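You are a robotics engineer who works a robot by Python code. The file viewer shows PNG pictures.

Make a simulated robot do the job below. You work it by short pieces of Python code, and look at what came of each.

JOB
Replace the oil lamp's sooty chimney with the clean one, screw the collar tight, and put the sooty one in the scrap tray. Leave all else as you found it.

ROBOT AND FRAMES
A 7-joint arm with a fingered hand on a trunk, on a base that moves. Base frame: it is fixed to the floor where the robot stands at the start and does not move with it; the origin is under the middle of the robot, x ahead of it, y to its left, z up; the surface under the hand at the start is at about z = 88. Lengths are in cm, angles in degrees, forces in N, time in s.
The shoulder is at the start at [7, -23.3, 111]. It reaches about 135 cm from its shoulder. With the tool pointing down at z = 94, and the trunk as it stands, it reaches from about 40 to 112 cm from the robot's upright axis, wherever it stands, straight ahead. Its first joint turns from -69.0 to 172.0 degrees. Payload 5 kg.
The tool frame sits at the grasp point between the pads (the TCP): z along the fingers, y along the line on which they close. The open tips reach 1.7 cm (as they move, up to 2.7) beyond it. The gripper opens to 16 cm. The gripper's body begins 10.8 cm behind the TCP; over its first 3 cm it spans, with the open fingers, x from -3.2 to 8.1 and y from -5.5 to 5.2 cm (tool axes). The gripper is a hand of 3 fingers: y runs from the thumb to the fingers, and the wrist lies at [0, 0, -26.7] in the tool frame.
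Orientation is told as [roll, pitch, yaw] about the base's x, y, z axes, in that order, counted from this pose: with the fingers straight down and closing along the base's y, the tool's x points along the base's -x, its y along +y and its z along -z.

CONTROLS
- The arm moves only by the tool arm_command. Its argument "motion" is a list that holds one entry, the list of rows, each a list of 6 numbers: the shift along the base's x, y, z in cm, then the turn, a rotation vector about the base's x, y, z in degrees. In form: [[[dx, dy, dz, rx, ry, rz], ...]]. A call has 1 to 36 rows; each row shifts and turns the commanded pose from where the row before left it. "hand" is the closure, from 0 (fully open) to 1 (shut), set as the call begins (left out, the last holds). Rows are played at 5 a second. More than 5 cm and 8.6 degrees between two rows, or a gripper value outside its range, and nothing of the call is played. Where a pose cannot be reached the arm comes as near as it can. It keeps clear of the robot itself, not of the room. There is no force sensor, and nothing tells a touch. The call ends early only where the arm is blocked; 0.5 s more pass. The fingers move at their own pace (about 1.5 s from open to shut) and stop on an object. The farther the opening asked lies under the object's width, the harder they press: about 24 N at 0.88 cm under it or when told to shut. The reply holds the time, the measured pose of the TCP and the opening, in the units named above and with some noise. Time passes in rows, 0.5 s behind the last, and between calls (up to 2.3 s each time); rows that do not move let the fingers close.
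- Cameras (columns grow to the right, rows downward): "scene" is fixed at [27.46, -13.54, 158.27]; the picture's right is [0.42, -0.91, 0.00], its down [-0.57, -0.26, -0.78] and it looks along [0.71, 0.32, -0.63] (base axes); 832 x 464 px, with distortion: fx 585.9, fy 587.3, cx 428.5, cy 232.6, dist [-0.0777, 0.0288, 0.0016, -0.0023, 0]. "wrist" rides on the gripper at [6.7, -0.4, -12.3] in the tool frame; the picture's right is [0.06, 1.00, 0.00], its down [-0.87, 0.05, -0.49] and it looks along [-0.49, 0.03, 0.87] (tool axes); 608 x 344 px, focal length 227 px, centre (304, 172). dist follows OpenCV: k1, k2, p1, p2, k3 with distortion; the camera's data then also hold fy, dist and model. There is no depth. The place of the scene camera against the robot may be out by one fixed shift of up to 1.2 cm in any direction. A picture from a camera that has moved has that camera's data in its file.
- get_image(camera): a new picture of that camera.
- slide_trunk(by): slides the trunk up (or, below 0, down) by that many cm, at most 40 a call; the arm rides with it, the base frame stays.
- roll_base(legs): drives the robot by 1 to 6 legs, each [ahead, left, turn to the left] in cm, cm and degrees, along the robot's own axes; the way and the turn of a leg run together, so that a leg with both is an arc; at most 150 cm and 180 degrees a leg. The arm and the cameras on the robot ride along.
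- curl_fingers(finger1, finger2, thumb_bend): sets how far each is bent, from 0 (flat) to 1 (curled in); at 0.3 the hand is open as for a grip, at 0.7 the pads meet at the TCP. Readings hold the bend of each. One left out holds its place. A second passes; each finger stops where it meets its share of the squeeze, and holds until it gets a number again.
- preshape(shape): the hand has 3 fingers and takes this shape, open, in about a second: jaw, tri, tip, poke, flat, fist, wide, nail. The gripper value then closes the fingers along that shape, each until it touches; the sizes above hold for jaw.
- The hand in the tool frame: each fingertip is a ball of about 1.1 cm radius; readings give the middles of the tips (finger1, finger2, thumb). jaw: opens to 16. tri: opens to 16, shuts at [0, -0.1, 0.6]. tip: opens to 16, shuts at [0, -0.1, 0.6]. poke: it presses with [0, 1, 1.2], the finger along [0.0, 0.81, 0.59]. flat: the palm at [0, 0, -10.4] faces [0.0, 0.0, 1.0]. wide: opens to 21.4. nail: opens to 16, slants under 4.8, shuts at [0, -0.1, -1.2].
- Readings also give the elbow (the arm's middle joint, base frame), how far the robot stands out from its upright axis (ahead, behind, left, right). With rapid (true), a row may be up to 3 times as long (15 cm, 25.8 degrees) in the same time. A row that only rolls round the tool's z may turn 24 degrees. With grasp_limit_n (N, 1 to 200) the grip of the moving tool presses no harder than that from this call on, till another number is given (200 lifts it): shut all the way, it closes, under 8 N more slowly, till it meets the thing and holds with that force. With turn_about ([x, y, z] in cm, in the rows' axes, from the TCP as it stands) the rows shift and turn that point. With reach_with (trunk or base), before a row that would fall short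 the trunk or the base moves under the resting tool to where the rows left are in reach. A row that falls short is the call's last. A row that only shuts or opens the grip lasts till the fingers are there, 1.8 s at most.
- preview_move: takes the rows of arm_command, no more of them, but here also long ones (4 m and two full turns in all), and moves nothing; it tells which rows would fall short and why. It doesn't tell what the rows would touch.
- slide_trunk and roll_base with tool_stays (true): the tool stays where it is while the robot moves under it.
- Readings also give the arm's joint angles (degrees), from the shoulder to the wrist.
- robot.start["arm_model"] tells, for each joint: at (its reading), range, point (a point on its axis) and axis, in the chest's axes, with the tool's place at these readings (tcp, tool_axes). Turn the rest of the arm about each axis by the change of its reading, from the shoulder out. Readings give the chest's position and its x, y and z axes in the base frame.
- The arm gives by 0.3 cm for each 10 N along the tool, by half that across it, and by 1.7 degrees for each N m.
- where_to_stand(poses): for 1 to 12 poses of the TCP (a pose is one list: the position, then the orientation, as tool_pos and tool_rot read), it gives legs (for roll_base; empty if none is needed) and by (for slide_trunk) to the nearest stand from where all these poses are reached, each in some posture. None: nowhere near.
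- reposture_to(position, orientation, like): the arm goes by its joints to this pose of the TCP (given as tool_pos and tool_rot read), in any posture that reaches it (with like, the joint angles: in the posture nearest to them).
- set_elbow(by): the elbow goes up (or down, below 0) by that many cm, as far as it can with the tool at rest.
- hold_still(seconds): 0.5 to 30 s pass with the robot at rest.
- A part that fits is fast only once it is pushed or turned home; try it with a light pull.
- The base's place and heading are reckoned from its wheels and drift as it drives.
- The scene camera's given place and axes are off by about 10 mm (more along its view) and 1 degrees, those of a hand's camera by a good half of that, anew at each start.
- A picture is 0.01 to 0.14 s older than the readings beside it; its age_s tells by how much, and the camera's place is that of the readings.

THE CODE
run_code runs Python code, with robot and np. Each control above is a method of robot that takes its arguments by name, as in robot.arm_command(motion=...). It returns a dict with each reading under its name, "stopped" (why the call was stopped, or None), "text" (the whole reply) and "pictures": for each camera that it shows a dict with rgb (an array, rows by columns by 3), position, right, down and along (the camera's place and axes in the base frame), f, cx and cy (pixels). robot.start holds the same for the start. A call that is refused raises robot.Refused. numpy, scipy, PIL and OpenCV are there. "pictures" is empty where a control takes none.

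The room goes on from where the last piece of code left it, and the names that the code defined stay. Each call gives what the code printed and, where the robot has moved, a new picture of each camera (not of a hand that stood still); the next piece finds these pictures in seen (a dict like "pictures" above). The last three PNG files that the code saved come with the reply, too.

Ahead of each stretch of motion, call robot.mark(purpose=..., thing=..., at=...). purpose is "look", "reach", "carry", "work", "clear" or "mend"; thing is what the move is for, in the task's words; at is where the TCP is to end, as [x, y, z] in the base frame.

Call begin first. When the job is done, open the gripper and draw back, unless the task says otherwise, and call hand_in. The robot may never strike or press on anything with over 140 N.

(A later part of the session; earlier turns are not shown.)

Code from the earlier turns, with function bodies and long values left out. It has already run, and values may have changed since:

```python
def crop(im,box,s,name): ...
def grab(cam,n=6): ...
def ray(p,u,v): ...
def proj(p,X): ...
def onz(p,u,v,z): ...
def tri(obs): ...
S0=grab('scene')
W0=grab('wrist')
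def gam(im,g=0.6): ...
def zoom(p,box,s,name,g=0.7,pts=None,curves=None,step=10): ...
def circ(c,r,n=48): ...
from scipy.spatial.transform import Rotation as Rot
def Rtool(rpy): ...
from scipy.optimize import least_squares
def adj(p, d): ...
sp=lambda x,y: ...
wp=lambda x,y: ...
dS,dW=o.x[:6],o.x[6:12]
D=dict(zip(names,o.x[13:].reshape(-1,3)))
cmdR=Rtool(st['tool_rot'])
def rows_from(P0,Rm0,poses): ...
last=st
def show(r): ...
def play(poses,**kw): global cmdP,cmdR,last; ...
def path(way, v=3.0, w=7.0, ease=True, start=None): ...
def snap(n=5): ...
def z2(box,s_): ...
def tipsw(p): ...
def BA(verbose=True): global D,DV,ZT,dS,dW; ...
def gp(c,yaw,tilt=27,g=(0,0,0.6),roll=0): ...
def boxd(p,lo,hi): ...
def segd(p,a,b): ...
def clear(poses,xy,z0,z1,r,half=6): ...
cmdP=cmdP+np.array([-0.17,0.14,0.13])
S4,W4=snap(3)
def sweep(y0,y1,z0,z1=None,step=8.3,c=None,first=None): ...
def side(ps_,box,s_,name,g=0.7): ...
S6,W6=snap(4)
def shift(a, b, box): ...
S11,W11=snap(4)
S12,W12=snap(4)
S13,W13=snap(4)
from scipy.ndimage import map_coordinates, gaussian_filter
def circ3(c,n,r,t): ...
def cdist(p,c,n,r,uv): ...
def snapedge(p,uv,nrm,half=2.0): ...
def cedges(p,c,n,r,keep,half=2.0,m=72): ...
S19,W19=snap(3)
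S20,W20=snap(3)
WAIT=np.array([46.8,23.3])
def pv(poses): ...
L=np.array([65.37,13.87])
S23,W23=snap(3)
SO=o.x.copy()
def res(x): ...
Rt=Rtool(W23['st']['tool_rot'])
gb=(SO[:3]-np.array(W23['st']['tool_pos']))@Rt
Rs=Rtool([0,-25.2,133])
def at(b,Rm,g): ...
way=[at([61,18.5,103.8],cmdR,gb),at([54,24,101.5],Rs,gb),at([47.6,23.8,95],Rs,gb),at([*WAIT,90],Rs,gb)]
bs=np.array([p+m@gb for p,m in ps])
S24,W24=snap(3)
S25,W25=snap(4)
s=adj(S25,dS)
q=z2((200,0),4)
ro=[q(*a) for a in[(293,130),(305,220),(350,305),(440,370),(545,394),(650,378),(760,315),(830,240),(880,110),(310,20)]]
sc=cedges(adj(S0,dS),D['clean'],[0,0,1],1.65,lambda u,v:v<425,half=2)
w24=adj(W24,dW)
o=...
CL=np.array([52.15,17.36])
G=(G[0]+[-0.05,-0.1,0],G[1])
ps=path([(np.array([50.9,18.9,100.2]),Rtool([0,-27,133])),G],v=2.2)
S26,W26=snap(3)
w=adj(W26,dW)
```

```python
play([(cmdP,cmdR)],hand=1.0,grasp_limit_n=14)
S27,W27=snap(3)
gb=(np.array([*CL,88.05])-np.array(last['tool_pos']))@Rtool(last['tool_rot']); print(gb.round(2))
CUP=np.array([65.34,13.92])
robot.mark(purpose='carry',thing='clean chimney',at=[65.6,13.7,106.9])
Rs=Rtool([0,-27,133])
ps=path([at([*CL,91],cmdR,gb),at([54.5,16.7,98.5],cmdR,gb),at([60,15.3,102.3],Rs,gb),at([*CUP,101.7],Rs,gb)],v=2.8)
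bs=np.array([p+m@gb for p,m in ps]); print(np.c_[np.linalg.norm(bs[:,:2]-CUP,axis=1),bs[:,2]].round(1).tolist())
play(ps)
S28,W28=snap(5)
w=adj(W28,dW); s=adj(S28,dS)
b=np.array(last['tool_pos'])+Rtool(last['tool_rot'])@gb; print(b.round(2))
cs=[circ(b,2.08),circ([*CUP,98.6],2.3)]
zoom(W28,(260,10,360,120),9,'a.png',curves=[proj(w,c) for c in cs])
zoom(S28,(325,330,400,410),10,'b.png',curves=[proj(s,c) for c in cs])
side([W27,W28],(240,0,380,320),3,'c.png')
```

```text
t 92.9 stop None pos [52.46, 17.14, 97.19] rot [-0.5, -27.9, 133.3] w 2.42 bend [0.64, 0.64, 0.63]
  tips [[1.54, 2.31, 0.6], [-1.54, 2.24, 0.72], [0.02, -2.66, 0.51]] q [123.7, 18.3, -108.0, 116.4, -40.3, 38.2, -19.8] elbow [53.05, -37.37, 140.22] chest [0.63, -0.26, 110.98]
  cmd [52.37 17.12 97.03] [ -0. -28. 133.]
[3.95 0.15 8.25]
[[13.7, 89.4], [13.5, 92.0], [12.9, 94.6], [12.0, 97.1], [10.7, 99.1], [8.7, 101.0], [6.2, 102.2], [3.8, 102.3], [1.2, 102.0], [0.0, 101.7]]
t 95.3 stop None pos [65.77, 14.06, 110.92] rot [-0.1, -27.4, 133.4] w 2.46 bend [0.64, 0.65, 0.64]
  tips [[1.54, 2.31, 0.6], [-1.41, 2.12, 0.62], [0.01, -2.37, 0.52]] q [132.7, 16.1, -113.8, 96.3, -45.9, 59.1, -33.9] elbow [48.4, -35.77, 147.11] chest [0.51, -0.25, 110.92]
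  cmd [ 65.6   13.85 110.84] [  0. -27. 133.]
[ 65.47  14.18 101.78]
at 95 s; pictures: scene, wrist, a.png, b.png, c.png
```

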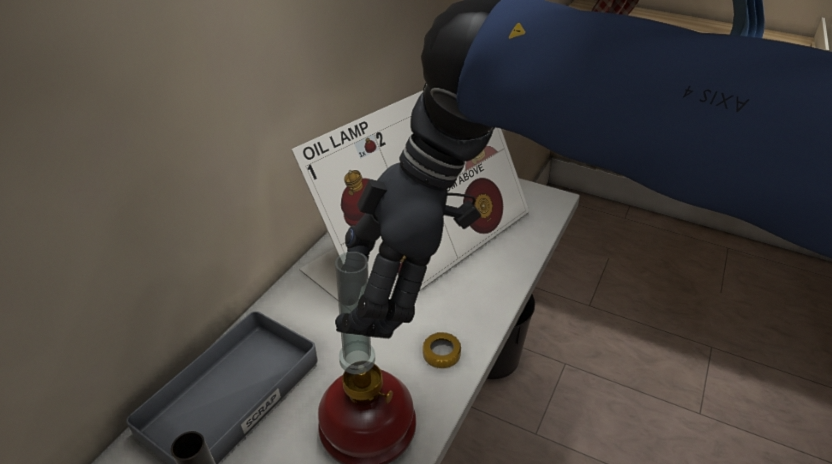

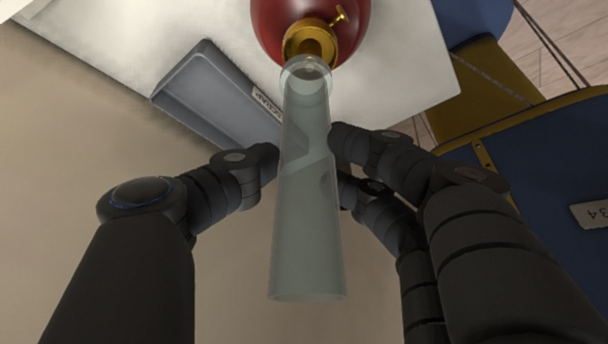

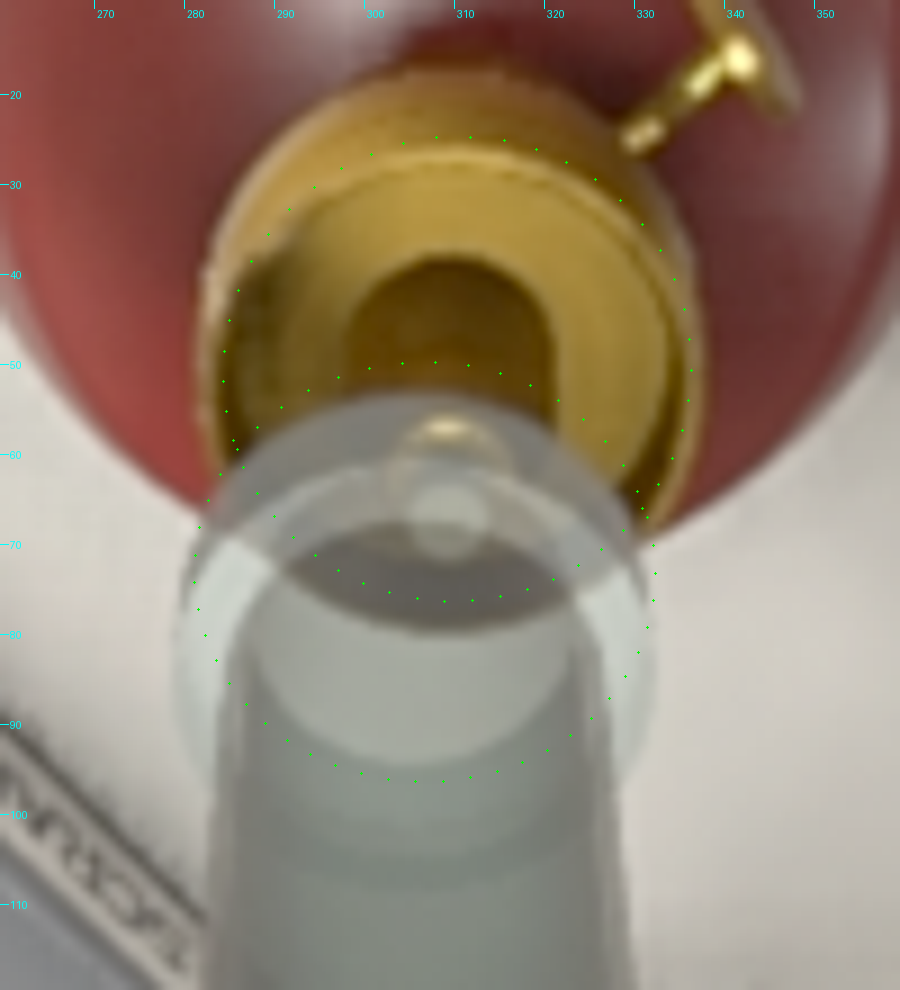

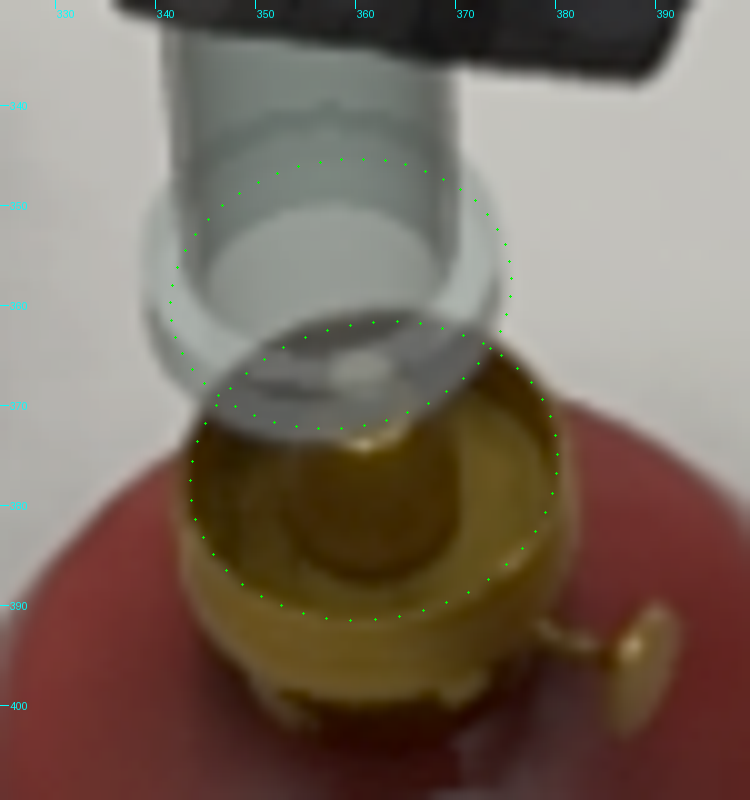

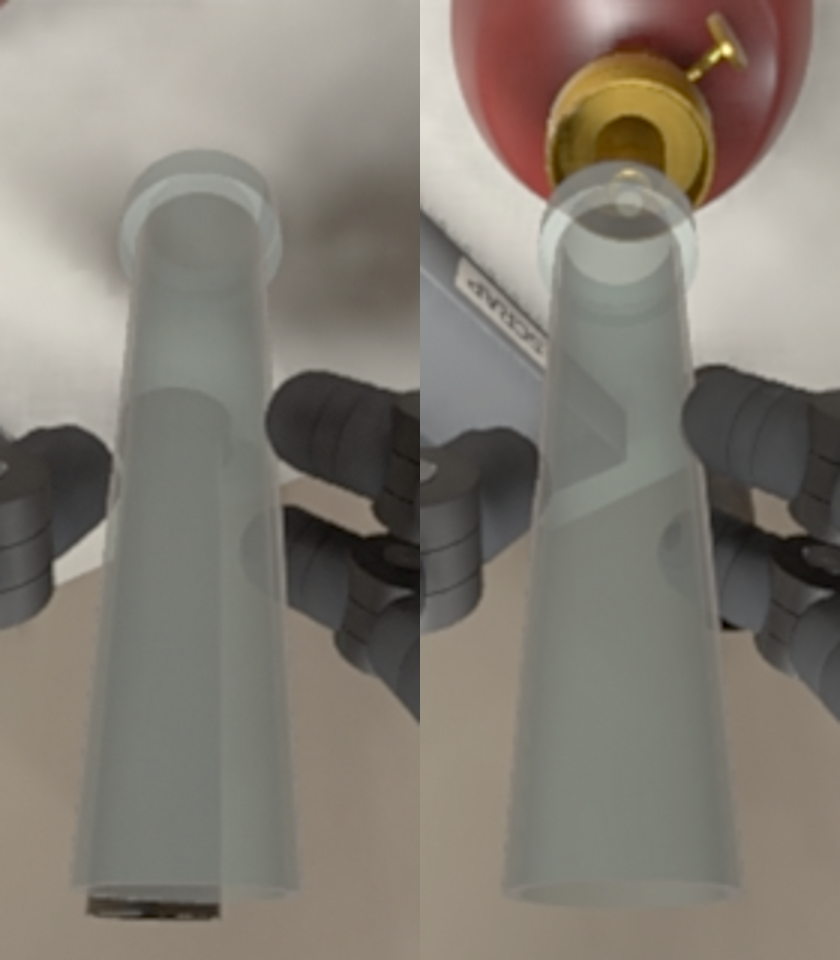

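```python
q=z2((260,10),9); qs=z2((325,330),10)
zoom(S28,(325,240,385,290),12,'a.png',g=0.8)
zoom(W28,(255,270,360,315),10,'b.png',g=1.0)
# cup rim: outer edge
wr=[q(*a) for a in[(450,148),(350,168),(560,178),(200,400),(697,400),(430,638),(340,618),(540,622),(678,490),(213,470)]]
sr=[qs(*a) for a in[(390,308),(300,325),(220,385),(176,480),(480,330),(540,378),(572,450)]]
sri=[qs(*a) for a in[(370,624),(290,614),(220,565),(460,598),(530,540)]]
def res(x): return np.r_[cdist(w,x[:3],[0,0,1],x[3],wr),cdist(s,x[:3],[0,0,1],x[3],sr),cdist(s,x[:3],[0,0,1],x[4],sri)]
o=least_squares(res,[*L,98.6,2.4,2.25]); print('cup',o.x.round(2),o.fun.round(1)); cupfit=o.x.copy()
wb=[q(*a) for a in[(420,390),(320,408),(520,410),(230,470),(600,475)]]
wf=[q(*a) for a in[(171,660),(656,660),(410,460),(310,482),(510,482),(190,750),(640,750)]]
wi=[q(*a) for a in[(410,766),(320,742),(500,738)]]
sb=[qs(*a) for a in[(320,446),(240,436),(170,385),(410,420),(480,350)]]
sf=[qs(*a) for a in[(138,270),(155,200),(502,245),(480,175)]]
si=[qs(*a) for a in[(330,204),(250,225),(207,280),(410,222),(445,265)]]
def res(x):
    b=x[:3];n=np.array([0.01,-0.02,1])
    return np.r_[cdist(w,b,n,x[3],wb),cdist(w,b+n*x[4],n,x[3],wf),cdist(w,b,n,x[5],wi),cdist(s,b,n,x[3],sb),cdist(s,b+n*x[4],n,x[3],sf),cdist(s,b,n,x[5],si)]
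o=least_squares(res,[*b,2.08,0.8,1.5]); print('foot',o.x.round(2),o.fun.round(1)); footfit=o.x.copy()
```

```text
cup [65.29 14.01 98.85  2.43  2.47] [ 0.1 -0.2  0.9 -0.6  0.4 -0.5 -1.  -0.4  0.  -0.6  0.6  0.9  1.4  0.6
  0.4 -0.1 -1.4 -0.5 -0.1  1.1 -0.4 -0.3]
foot [ 65.3   14.43 101.71   2.13   1.16   1.55] [ 0.6  0.3  0.4 -0.1  0.7 -0.6  0.3 -0.1 -0.1  0.5 -0.2  0.3 -0.6 -0.9
  0.3 -0.7 -0.6 -0.  -0.7 -0.4  0.2  0.8 -1.5 -0.6  0.5  0.6  1.2 -0.3
 -0.5]
at 95 s; pictures: a.png, b.png
```

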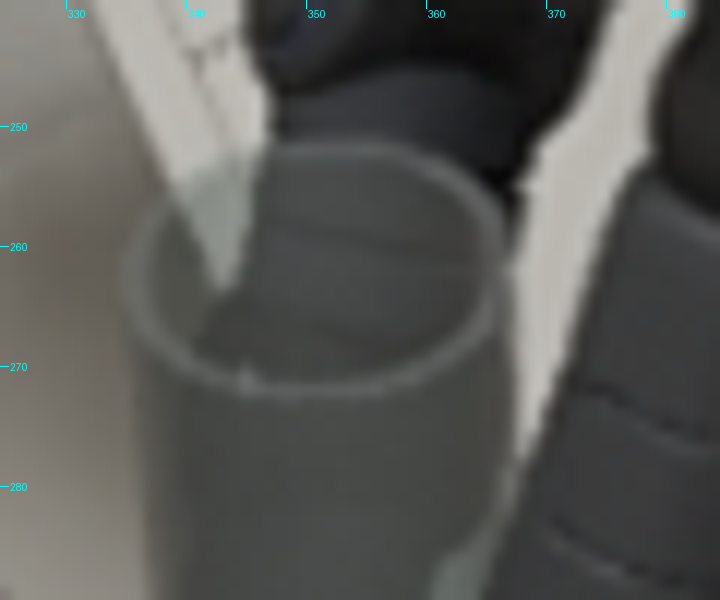

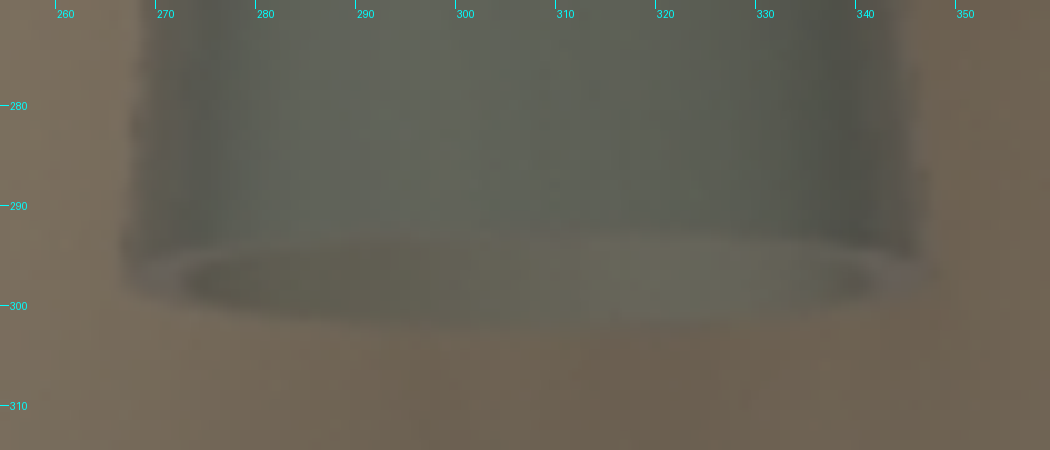

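```python
top,_=tri([(s,350.5,261.8),(w,307.3,297.3)]); print(top,_)
n=top-footfit[:3]; print(np.linalg.norm(n)); n/=np.linalg.norm(n); print(n.round(3))
ax=np.cross(n,[0,0,1]); dR=Rot.from_rotvec(ax/np.linalg.norm(ax)*np.arcsin(np.linalg.norm(ax))).as_matrix()
# foot in the commanded tool frame
gbc=(footfit[:3]-cmdP)@cmdR
Rn=dR@cmdR
tgt=np.array([cupfit[0],cupfit[1],99.35])
play(path([at([tgt[0],tgt[1],100.7],Rn,gbc),at(tgt,Rn,gbc)],v=1.0))
S29,W29=snap(5)
w=adj(W29,dW); s=adj(S29,dS)
zoom(W29,(260,20,360,120),9,'a.png')
zoom(S29,(325,335,400,410),12,'b.png')
```

```text
[ 65.6   13.8  117.67] [0.02, 0.02]
15.971179363970604
[ 0.019 -0.04   0.999]
t 96.5 stop None pos [65.38, 14.0, 108.7] rot [0.7, -24.6, 132.7] w 2.46 bend [0.64, 0.65, 0.64]
  tips [[1.54, 2.31, 0.6], [-1.41, 2.12, 0.62], [0.01, -2.37, 0.52]] q [132.9, 15.1, -114.7, 97.8, -46.7, 56.5, -33.6] elbow [48.62, -34.64, 147.45] chest [0.48, -0.24, 110.92]
  cmd [ 65.42  13.8  108.5 ] [  0.8 -24.6 132.6]
at 96 s; pictures: scene, wrist, a.png, b.png
```

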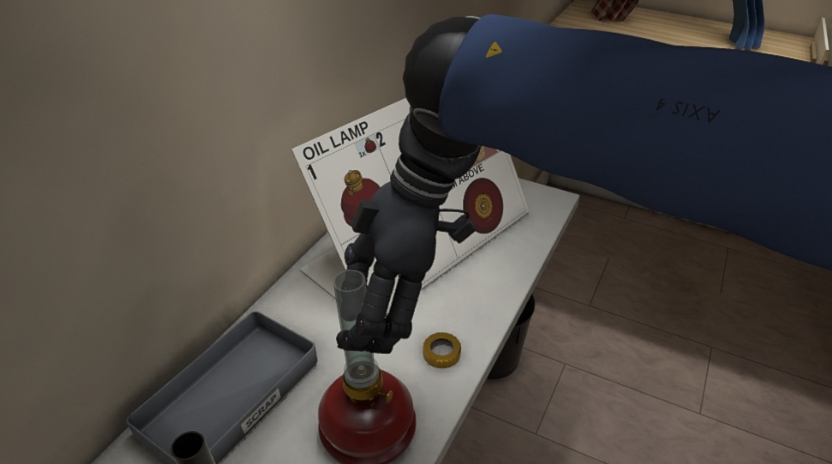

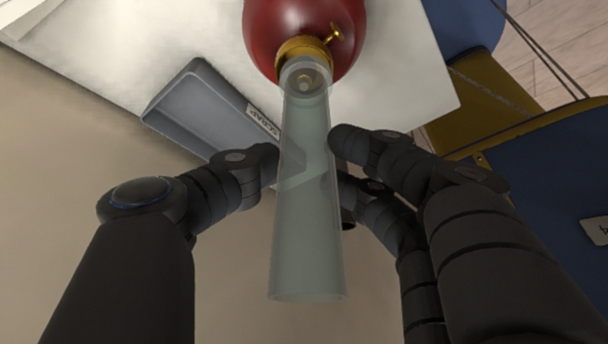

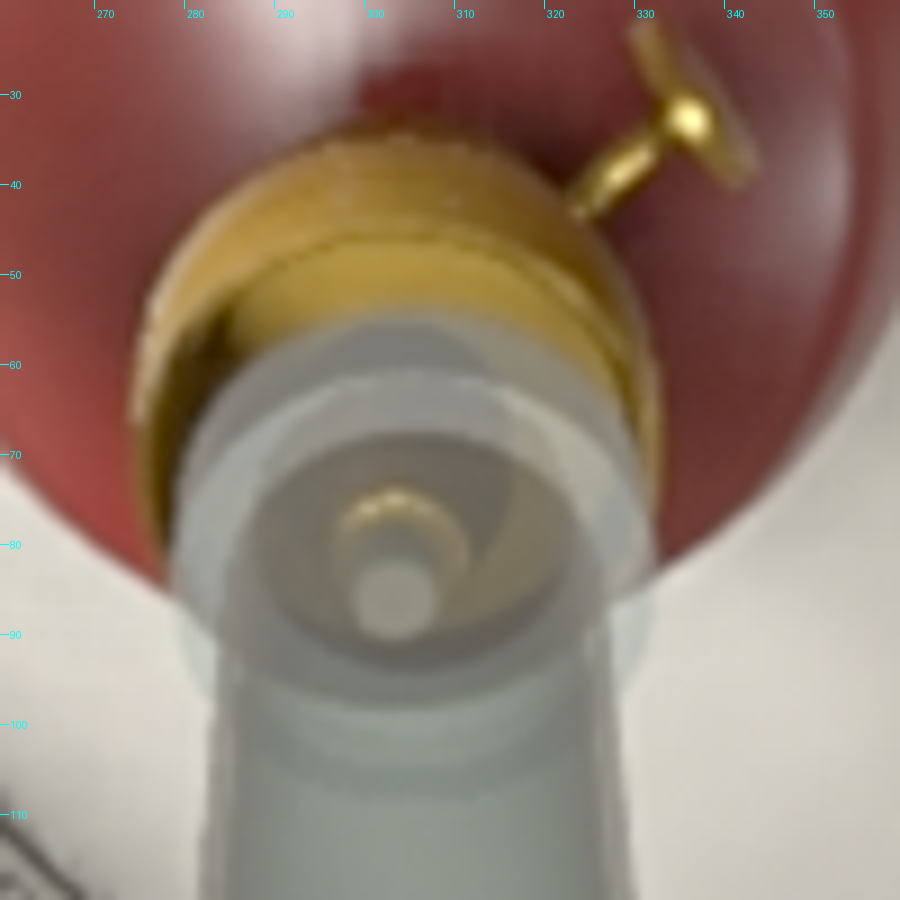

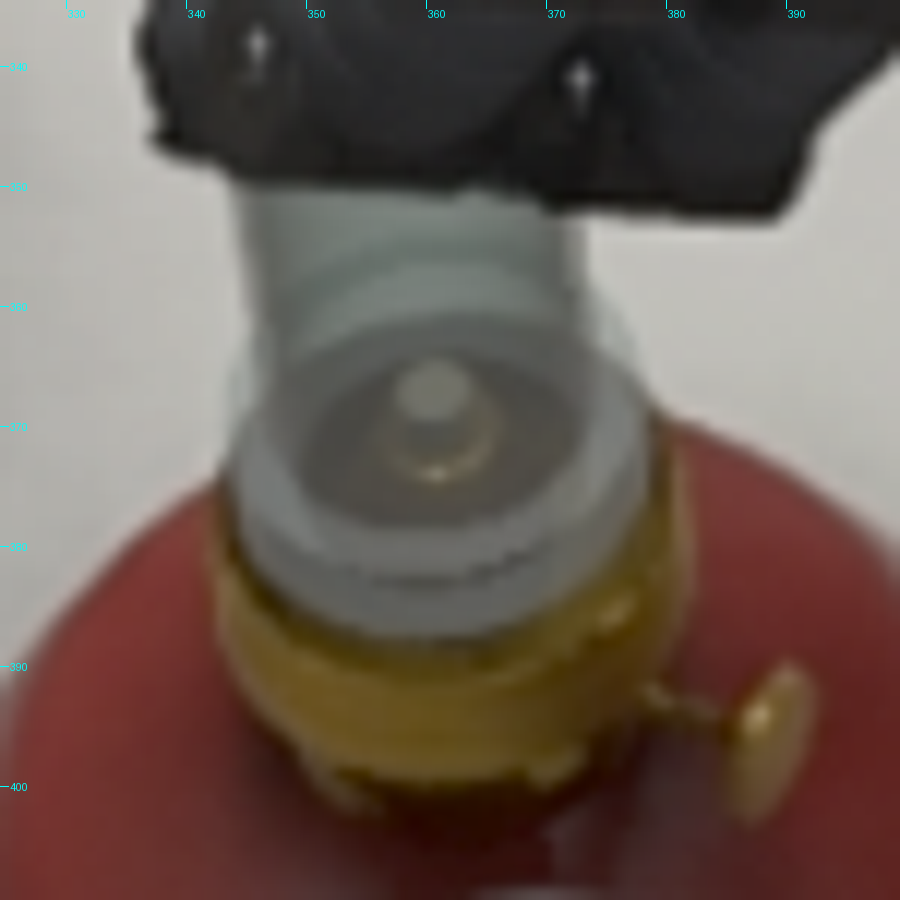

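```python
P0=cmdP+[0.14,0.07,0]
play([(P0+[0,0,-dz],cmdR) for dz in (0.2,0.6,1.0,1.35,1.6,1.8)])
S30,W30=snap(5)
w=adj(W30,dW); s=adj(S30,dS)
zoom(W30,(260,20,360,120),9,'a.png')
zoom(S30,(320,265,400,410),7,'b.png',curves=[proj(s,circ(D['top'],1.66))])
print(shift(W29,W30,(262,280,352,310)))
```

```text
t 98.0 stop None pos [65.49, 14.08, 107.04] rot [0.6, -24.6, 132.8] w 2.49 bend [0.64, 0.65, 0.64]
  tips [[1.44, 2.21, 0.57], [-1.41, 2.12, 0.62], [0.01, -2.37, 0.52]] q [131.7, 15.2, -114.9, 98.4, -46.4, 55.0, -33.7] elbow [49.48, -34.61, 146.79] chest [0.52, -0.2, 111.08]
  cmd [ 65.56  13.87 106.7 ] [  0.8 -24.6 132.6]
(-0.76, 0.81, 0.983)
at 98 s; pictures: scene, wrist, a.png, b.png
```

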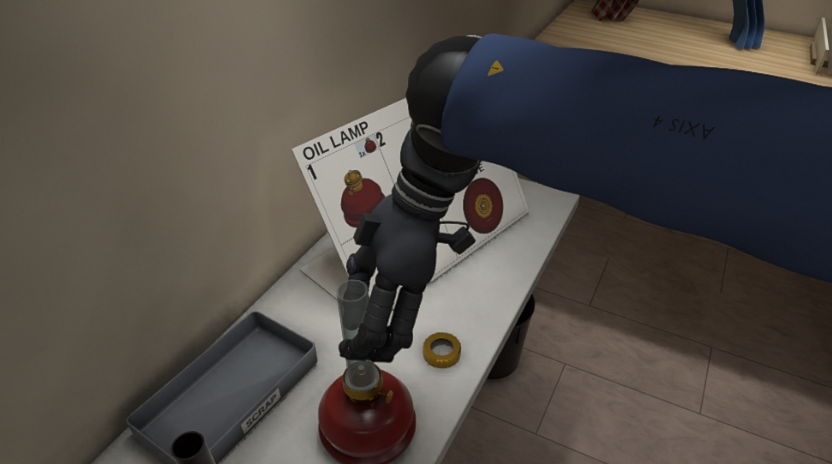

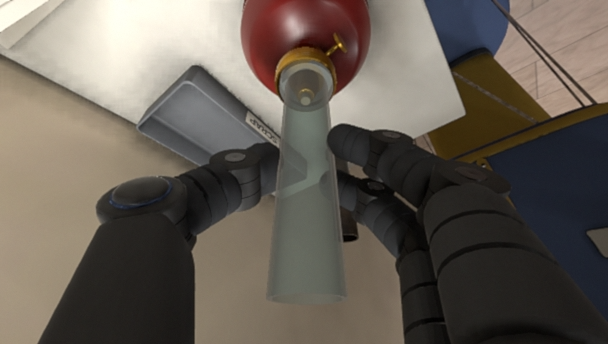

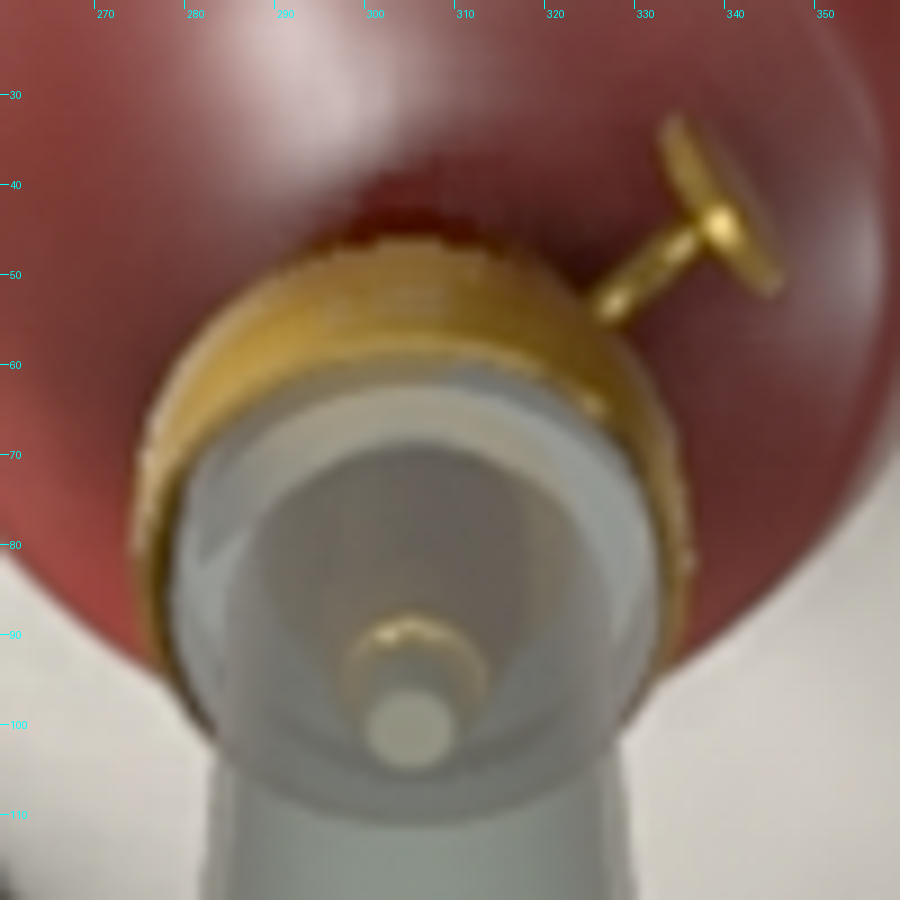

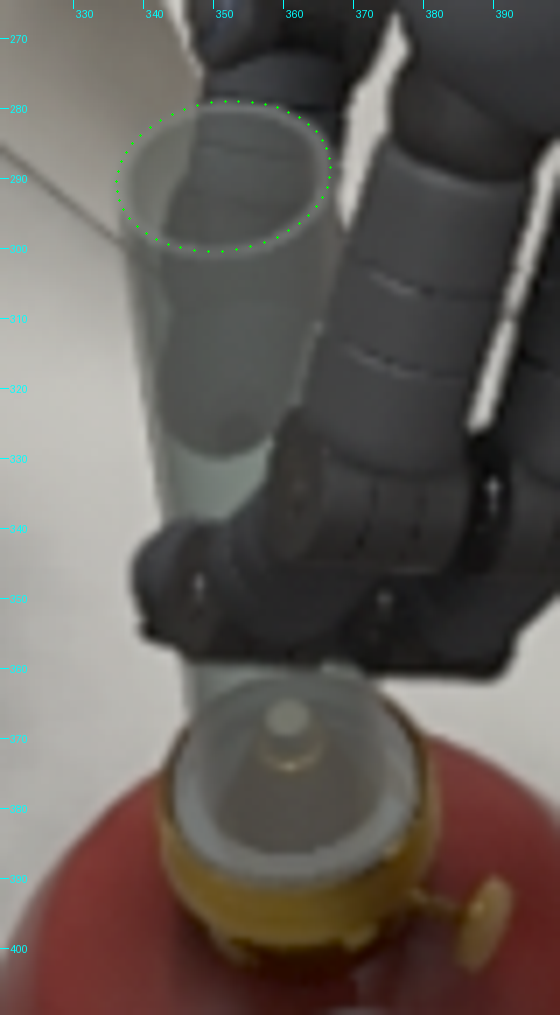

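```python
s=adj(S28,dS); w=adj(W20,dW)
c0=np.array([81.2,9.8,90.05])
c0[:2]=onz(s,441.5,346.3,90.05)[:2]; print(c0.round(2))
es=cedges(s,c0,[0,0,1],2.75,lambda u,v:v<347,half=2.0); ew=cedges(w,c0,[0,0,1],2.75,lambda u,v:v>160,half=5.0)
o=least_squares(lambda x:np.r_[cdist(s,x[:3],[0,0,1],x[3],es),cdist(w,x[:3],[0,0,1],x[3],ew)],[*c0,2.75],loss='soft_l1'); print(o.x.round(2),np.abs(o.fun).mean().round(2))
CT=o.x[:2].copy()
robot.mark(purpose='clear',thing='clean chimney',at=[69.5,9.6,106.5])
play([(cmdP,cmdR)],hand=0.48)
G=gp([*CT,89.72],133,21,roll=3.2)
G=(G[0]+[0,-0.1,0],G[1])
robot.mark(purpose='reach',thing='collar',at=[float(v) for v in G[0].round(1)])
ps=path([(cmdP+[3.6,-3.8,0],cmdR),(np.array([77,8.6,102.5]),Rtool([2,-23,133])),(G[0]+[0,0,5],G[1]),(G[0]+[0,0,1.2],G[1])],v=3.0)
print(len(ps),clear(ps,L,98,113.85,1.67,half=5.2),clear(ps,L,88,89,6.7,half=5.2))
play(ps)
S31,W31=snap(4)
w=adj(W31,dW); s=adj(S31,dS)
zoom(W31,(200,60,410,220),5,'a.png',curves=[proj(w,circ([*CT,90.05],2.75))])
zoom(S31,(320,265,480,410),6,'b.png',curves=[proj(s,circ(D['top'],1.66))])
```

```text
[80.57  9.64 90.05]
[80.56  9.54 89.85  2.95] 1.95
t 99.6 stop None pos [65.44, 13.96, 106.87] rot [0.7, -24.6, 132.7] w 8.18 bend [0.5, 0.5, 0.49]
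  tips [[1.5, 5.05, 0.63], [-1.51, 5.22, 0.62], [0.02, -5.32, 0.48]] q [131.6, 15.2, -114.9, 98.5, -46.4, 54.8, -33.6] elbow [49.23, -34.88, 146.46] chest [0.56, -0.2, 111.07]
  cmd [ 65.56  13.87 106.7 ] [  0.8 -24.6 132.6]
10 {'palm': 3.52, 'cam': 8.14, 'fing': 2.48} {'palm': 13.72, 'cam': 18.23, 'fing': 5.03}
t 102.0 stop None pos [80.63, 9.49, 91.48] rot [3.1, -21.1, 133.1] w 8.23 bend [0.5, 0.49, 0.49]
  tips [[1.47, 5.2, 0.51], [-1.51, 5.22, 0.62], [0.02, -5.32, 0.48]] q [122.8, 6.5, -130.8, 81.1, -44.5, 56.4, -49.9] elbow [55.67, -26.71, 139.43] chest [0.56, -0.15, 110.89]
  cmd [80.73  9.31 91.48] [  3.2 -21.  133. ]
at 102 s; pictures: scene, wrist, a.png, b.png
```

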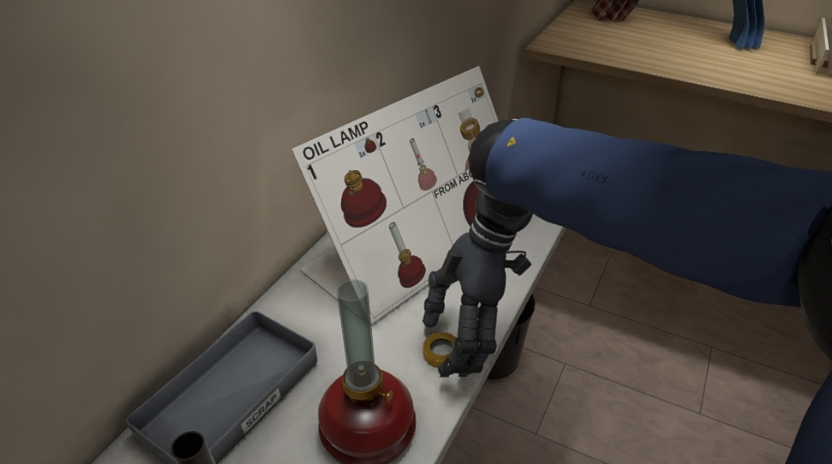

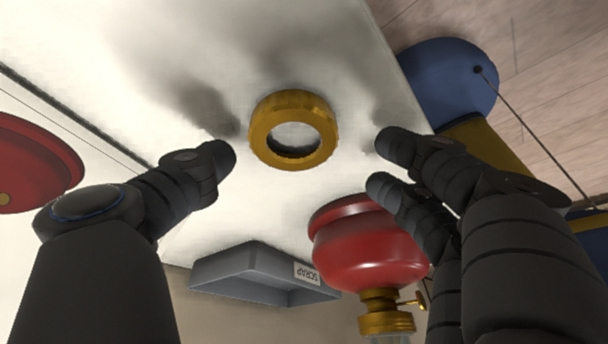

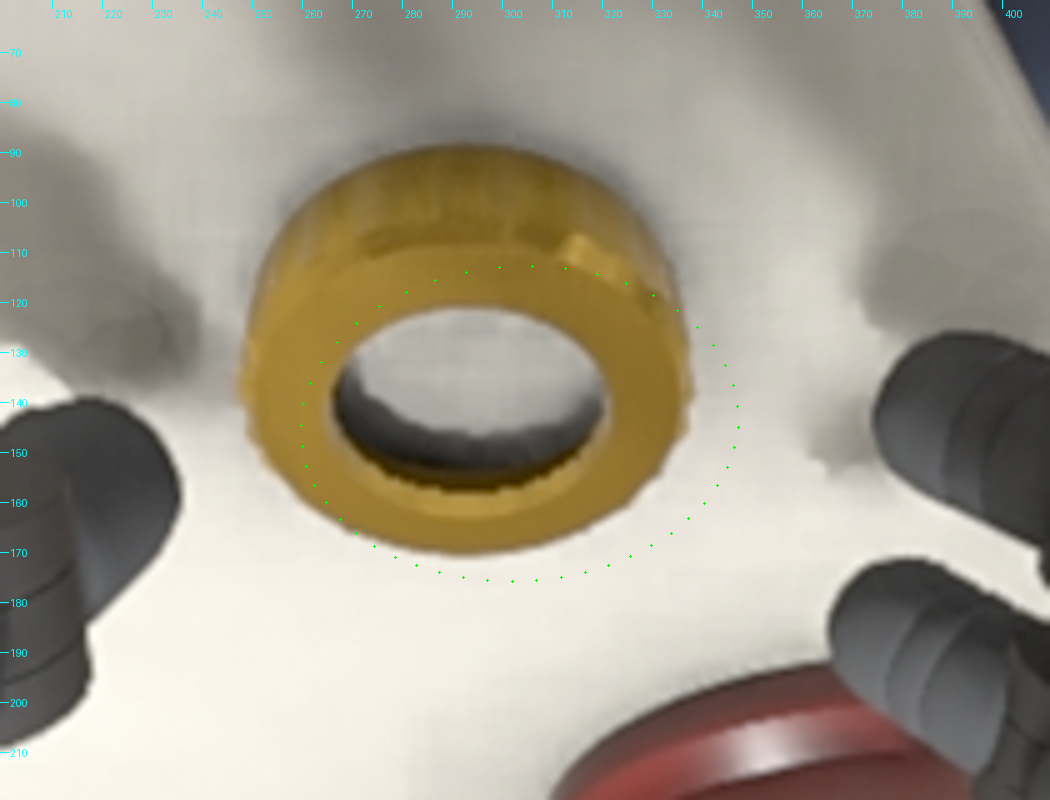

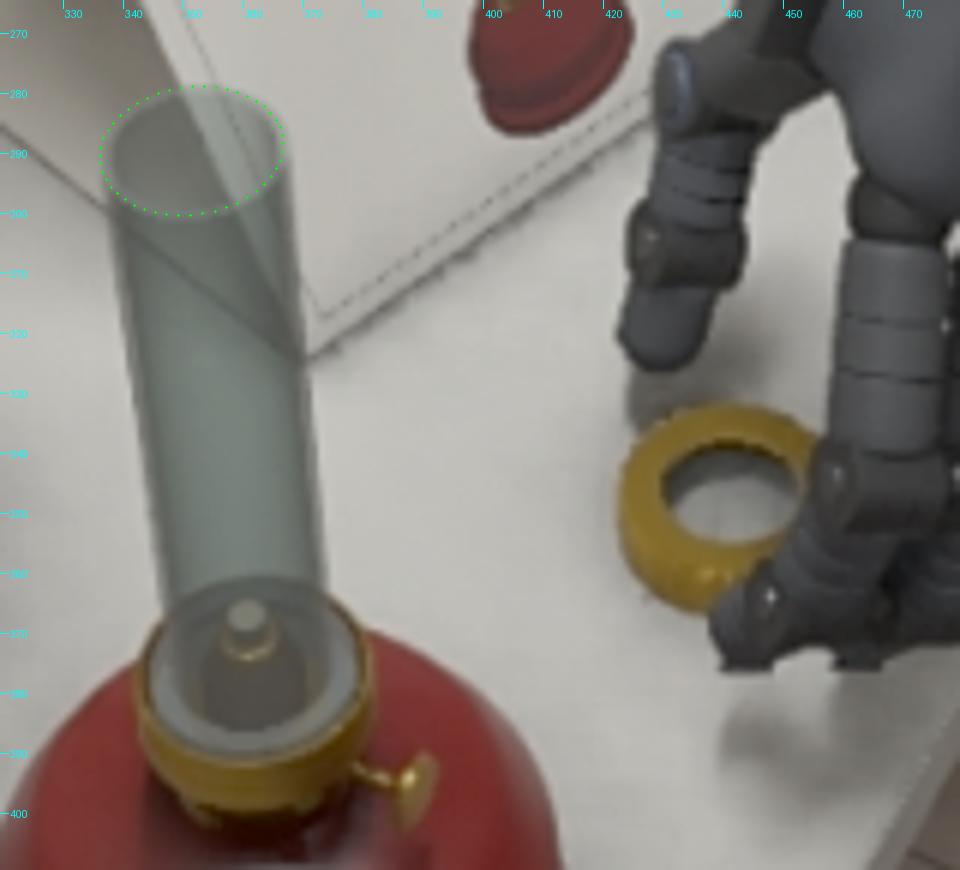

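```python
q=z2((200,60),5); qs=z2((320,265),6)
outer=[q(*a) for a in[(241,400),(270,470),(350,530),(465,554),(580,531),(660,470),(691,400),(465,243),(370,260)]]
hole=[q(*a) for a in[(331,405),(380,490),(470,517),(560,492),(609,405),(560,330),(470,306),(380,330)]]
bot=[q(*a) for a in[(470,144),(370,163),(570,165),(285,230),(650,235)]]
so=[qs(*a) for a in[(617,497),(640,445),(690,412),(735,404),(790,417)]]; sh=[qs(*a) for a in[(661,493),(690,450),(735,438),(730,548),(685,535)]]
up=np.array([0,0,1.])
for ws in (0,1):
    o=least_squares(lambda x:np.r_[cdist(w,x[:3],up,x[3],outer),cdist(w,x[:3],up,x[4],hole),cdist(w,x[:3]-up*x[5],up,x[3],bot),ws*cdist(s,x[:3],up,x[3],so),ws*cdist(s,x[:3],up,x[4],sh),(x[3]-2.75)/(0.01 if ws==0 else .2)],[81.2,9.8,90,2.75,1.8,2]); print(o.x.round(2),o.fun.round(1))
print(tipsw(W31).round(2))
```

```text
[81.1   9.91 89.71  2.75  1.8   1.92] [-1.8 -0.5  0.6  0.9  0.8  0.3 -1.1  1.2  1.   0.6  0.4 -0.4 -0.2  0.3
 -0.3 -0.4 -0.2  0.3  0.2 -0.2 -0.4 -0.4 -0.   0.   0.   0.   0.   0.
  0.   0.  -0.  -0.   0. ]
[80.99 10.   89.55  2.78  1.81  1.93] [-2.  -0.7  0.4  0.7  0.7  0.3 -1.   1.3  1.1  0.3  0.1 -0.6 -0.4  0.3
 -0.2 -0.4 -0.3  0.3  0.1 -0.1 -0.6 -0.3  0.1  1.1  0.6 -0.  -0.5  1.1
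  1.5  0.8 -0.7 -0.2  0.2]
[[77.7   4.98 90.74]
 [75.75  7.02 91.71]
 [84.31 13.29 90.76]]
at 102 s; pictures: none, as the robot has not moved
```

```python
def tips_from_cam(p):
    # tool pose from the picture's own camera pose (settled), via the first picture's mount
    M=lambda p:np.stack([p['right'],p['down'],p['along']],1)
    Rt0=Rtool(W0['st']['tool_rot']); Rm=Rt0.T@M(W0); pm=(W0['position']-np.array(W0['st']['tool_pos']))@Rt0
    Rt=M(p)@Rm.T; P=p['position']-Rt@pm
    return P,Rt,P+np.array(p['st']['fingertips'])@Rt.T
for nm_,p in(('W4',W4),('W6',W6),('W11',W11),('W12',W12),('W13',W13)):
    ww=adj(p,dW); P,Rt,tp=tips_from_cam(p)
    # height of the hole's near edge, with the lamp's axis known
    best=None
    prof=gaussian_filter(p['rgb'][135:165,298:310].astype(float).mean(1)[:,0],0.7); g=np.diff(prof); v=135.5+g[3:].argmin()+3
    d=ray(ww,304,v); c=ww['position']
    ts=np.linspace(5,20,3000); X=c+ts[:,None]*d; i=np.argmin(np.abs(np.linalg.norm(X[:,:2]-L,axis=1)-1.81)+(ts>14.5)*9)
    print(nm_,v,'top z',X[i,2].round(2),'tips over top',(tp[:,2]-X[i,2]).round(2))
for nm_,p in(('W19',W19),('W20',W20),('W31',W31)): print(nm_,tips_from_cam(p)[2].round(2).tolist())
w20=adj(W20,dW); q=z2((220,80),3)
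ho=[q(a-1020,b_) for a,b_ in[(1186,238),(1357,238),(1272,183),(1272,292),(1215,197),(1330,197)]]
ou=[q(a-1020,b_) for a,b_ in[(1272,316),(1133,232),(1408,232),(1180,292),(1365,292)]]
o=least_squares(lambda x:np.r_[cdist(w,x[:3],up,x[3],outer),cdist(w,x[:3],up,x[4],hole),cdist(w20,x[:3],up,x[3],ou),cdist(w20,x[:3],up,x[4],ho),(x[4]-1.8)/.01],[81.2,9.8,90,2.75,1.8]); print(o.x.round(2),o.fun.round(1))
```

```text
W4 141.5 top z 98.79 tips over top [-0.54  1.06  0.41]
W6 149.5 top z 99.89 tips over top [-1.4   0.1  -0.51]
W11 147.5 top z 100.1 tips over top [-1.14  0.28 -0.27]
W12 148.5 top z 100.19 tips over top [-1.16  0.32 -0.16]
W13 141.5 top z 100.46 tips over top [-0.81  0.79  0.18]
W19 [[79.49, 6.46, 89.22], [77.61, 8.42, 90.42], [83.84, 12.24, 90.05]]
W20 [[78.13, 4.88, 89.19], [76.77, 7.43, 90.46], [85.12, 13.3, 89.91]]
W31 [[77.69, 5.13, 90.81], [75.76, 7.17, 91.79], [84.33, 13.42, 90.82]]
[80.82 10.2  89.19  2.87  1.81] [-1.6 -0.8 -0.1  0.  -0.1 -0.3 -1.3  2.4  2.3 -0.1 -1.  -1.9 -1.8 -0.8
 -0.4 -0.1 -0.   1.4 -2.  -0.9  1.1  1.1 -0.9 -0.5 -1.7  1.2 -1.6 -1.8
  1.5]
at 102 s; pictures: none, as the robot has not moved
```

```python
G=gp([81.15,9.76,89.45],133,16.5,roll=3.0)
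play(path([(G[0]+[0,0,0.5],G[1]),G],v=0.8,w=3))
Sx,Wx=snap(2); print(tips_from_cam(Wx)[2].round(2).tolist())
play([(cmdP,cmdR)],hand=1.0,grasp_limit_n=12)
S32,W32=snap(3); print(tips_from_cam(W32)[2].round(2).tolist())
side([Wx,W32],(210,80,400,220),4,'a.png')
```

```text
t 103.0 stop None pos [81.16, 9.73, 90.15] rot [2.9, -16.8, 133.1] w 8.2 bend [0.5, 0.49, 0.49]
  tips [[1.47, 5.2, 0.51], [-1.51, 5.22, 0.62], [0.02, -5.32, 0.48]] q [123.3, 4.6, -131.9, 81.5, -45.3, 53.2, -49.6] elbow [55.67, -25.07, 139.69] chest [0.54, -0.14, 110.9]
  cmd [81.29  9.66 90.02] [  3.  -16.5 133. ]
[[78.27, 5.16, 89.51], [76.29, 7.26, 90.27], [84.91, 13.45, 89.44]]
t 104.3 stop None pos [81.15, 9.77, 90.16] rot [2.9, -16.8, 133.1] w 5.3 bend [0.57, 0.57, 0.56]
  tips [[1.49, 3.67, 0.67], [-1.48, 3.61, 0.58], [0.05, -3.96, 0.5]] q [123.3, 4.6, -131.8, 81.5, -45.2, 53.1, -49.6] elbow [55.46, -24.95, 139.9] chest [0.53, -0.12, 110.89]
  cmd [81.29  9.66 90.02] [  3.  -16.5 133. ]
[[79.34, 6.28, 89.27], [77.47, 8.38, 90.22], [83.94, 12.53, 89.49]]
at 104 s; pictures: scene, wrist, a.png
```

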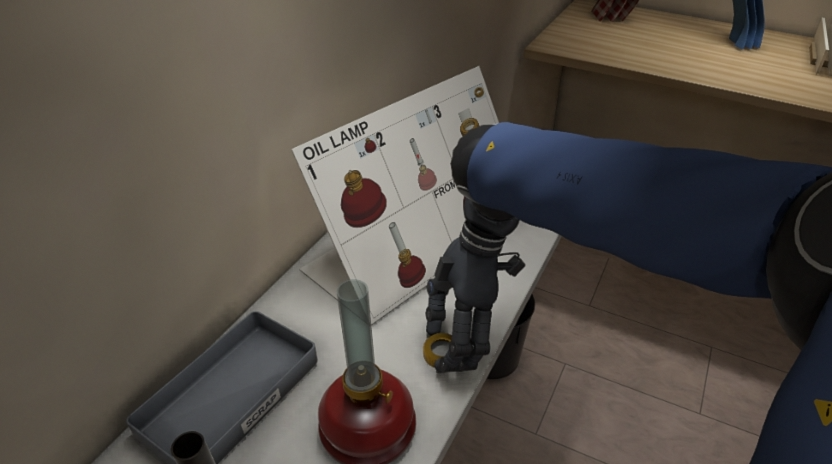

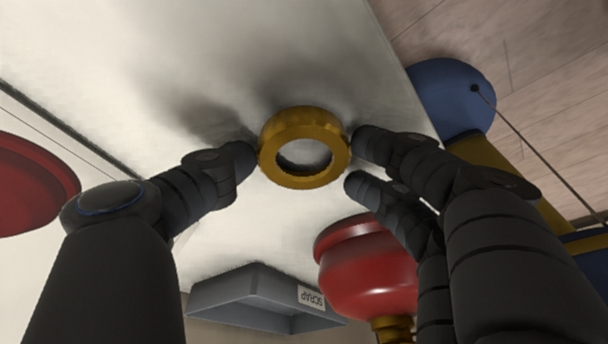

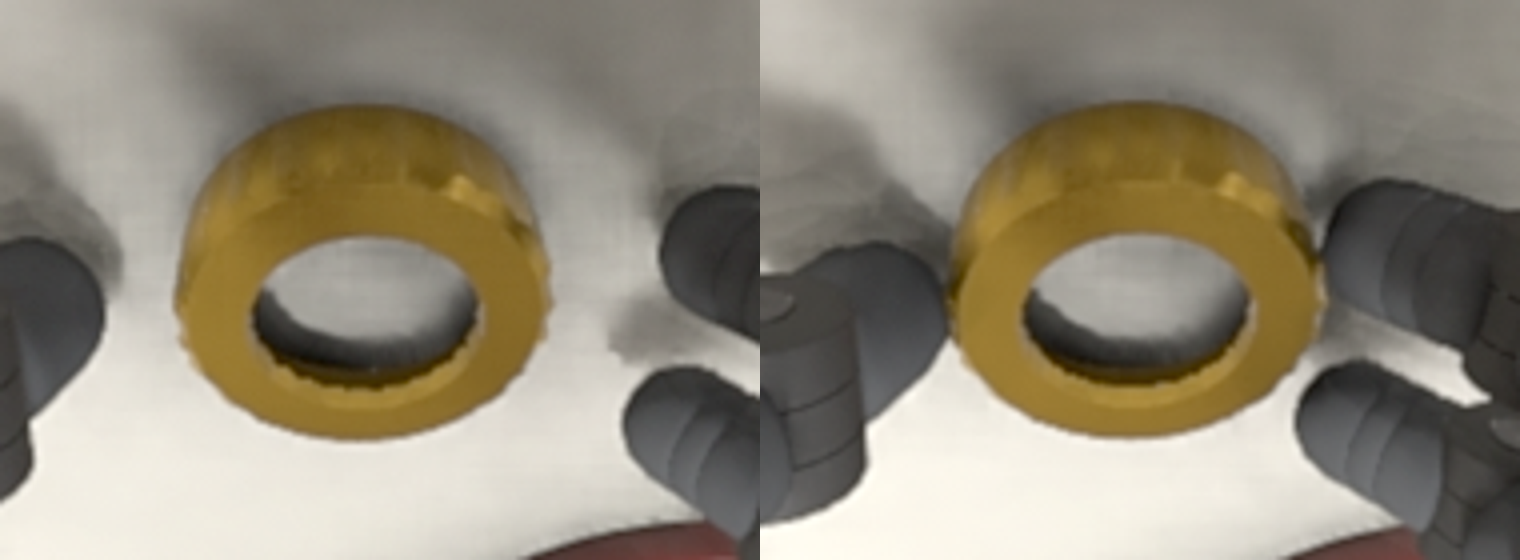

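```python
last=robot.hold_still(seconds=0.6); show(last)
S33,W33=snap(3); print(tips_from_cam(W33)[2].round(2).tolist())
side([W32,W33],(210,80,400,220),4,'a.png')
```

```text
t 104.9 stop None pos [81.14, 9.75, 90.15] rot [3.1, -16.7, 133.0] w 5.01 bend [0.58, 0.59, 0.57]
  tips [[1.54, 3.49, 0.6], [-1.48, 3.41, 0.52], [0.01, -3.82, 0.47]] q [123.3, 4.5, -131.9, 81.4, -45.3, 53.3, -49.6] elbow [55.42, -24.83, 140.04] chest [0.52, -0.13, 110.89]
  cmd [81.29  9.66 90.02] [  3.  -16.5 133. ]
[[79.5, 6.33, 89.32], [77.61, 8.49, 90.27], [83.8, 12.44, 89.51]]
at 105 s; pictures: scene, wrist, a.png
```

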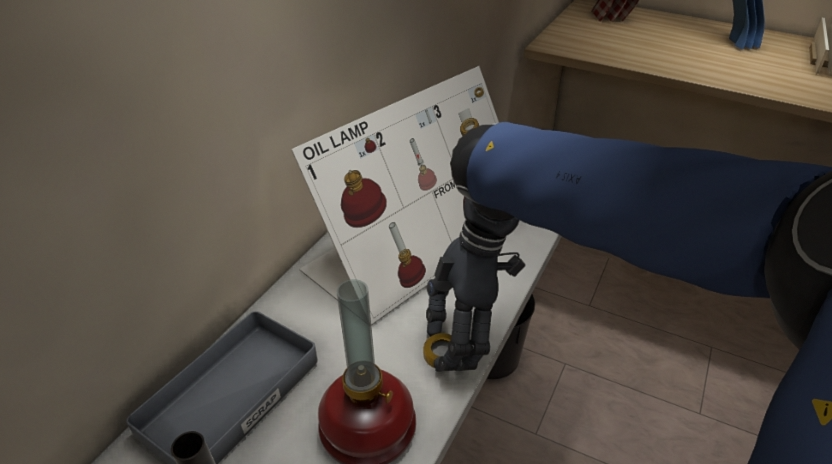

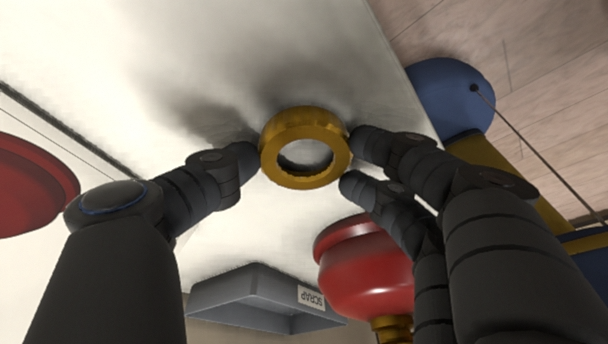

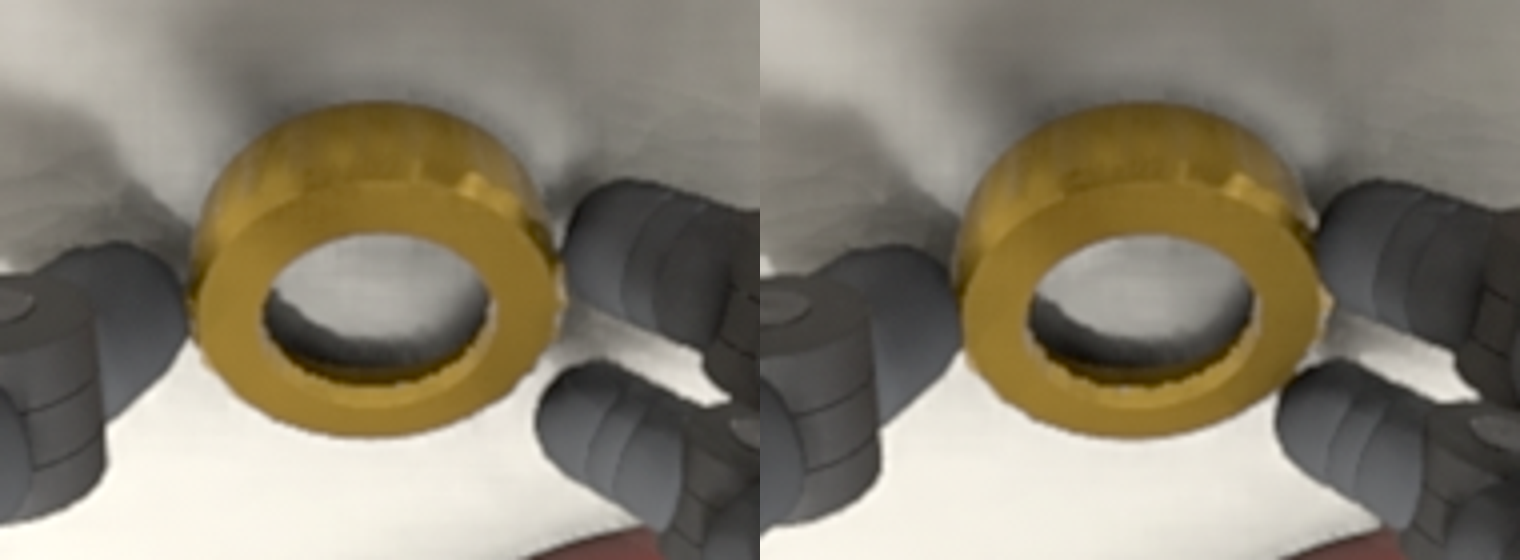

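```python
robot.mark(purpose='carry',thing='collar',at=[65.5,13.8,101.0])
play([(cmdP+[0,0,dz],cmdR) for dz in (0.4,1.1,2.0)])
S34,W34=snap(3)
side([W33,W34],(210,80,400,220),4,'a.png')
```

```text
t 106.0 stop None pos [81.17, 9.84, 92.1] rot [3.1, -16.7, 133.1] w 4.56 bend [0.57, 0.61, 0.58]
  tips [[1.47, 3.68, 0.74], [-1.44, 2.93, 0.63], [-0.05, -3.55, 0.58]] q [124.5, 4.5, -131.6, 81.2, -45.9, 54.6, -49.8] elbow [54.81, -24.82, 140.8] chest [0.52, -0.12, 110.89]
  cmd [81.29  9.66 92.02] [  3.  -16.5 133. ]
at 106 s; pictures: scene, wrist, a.png
```

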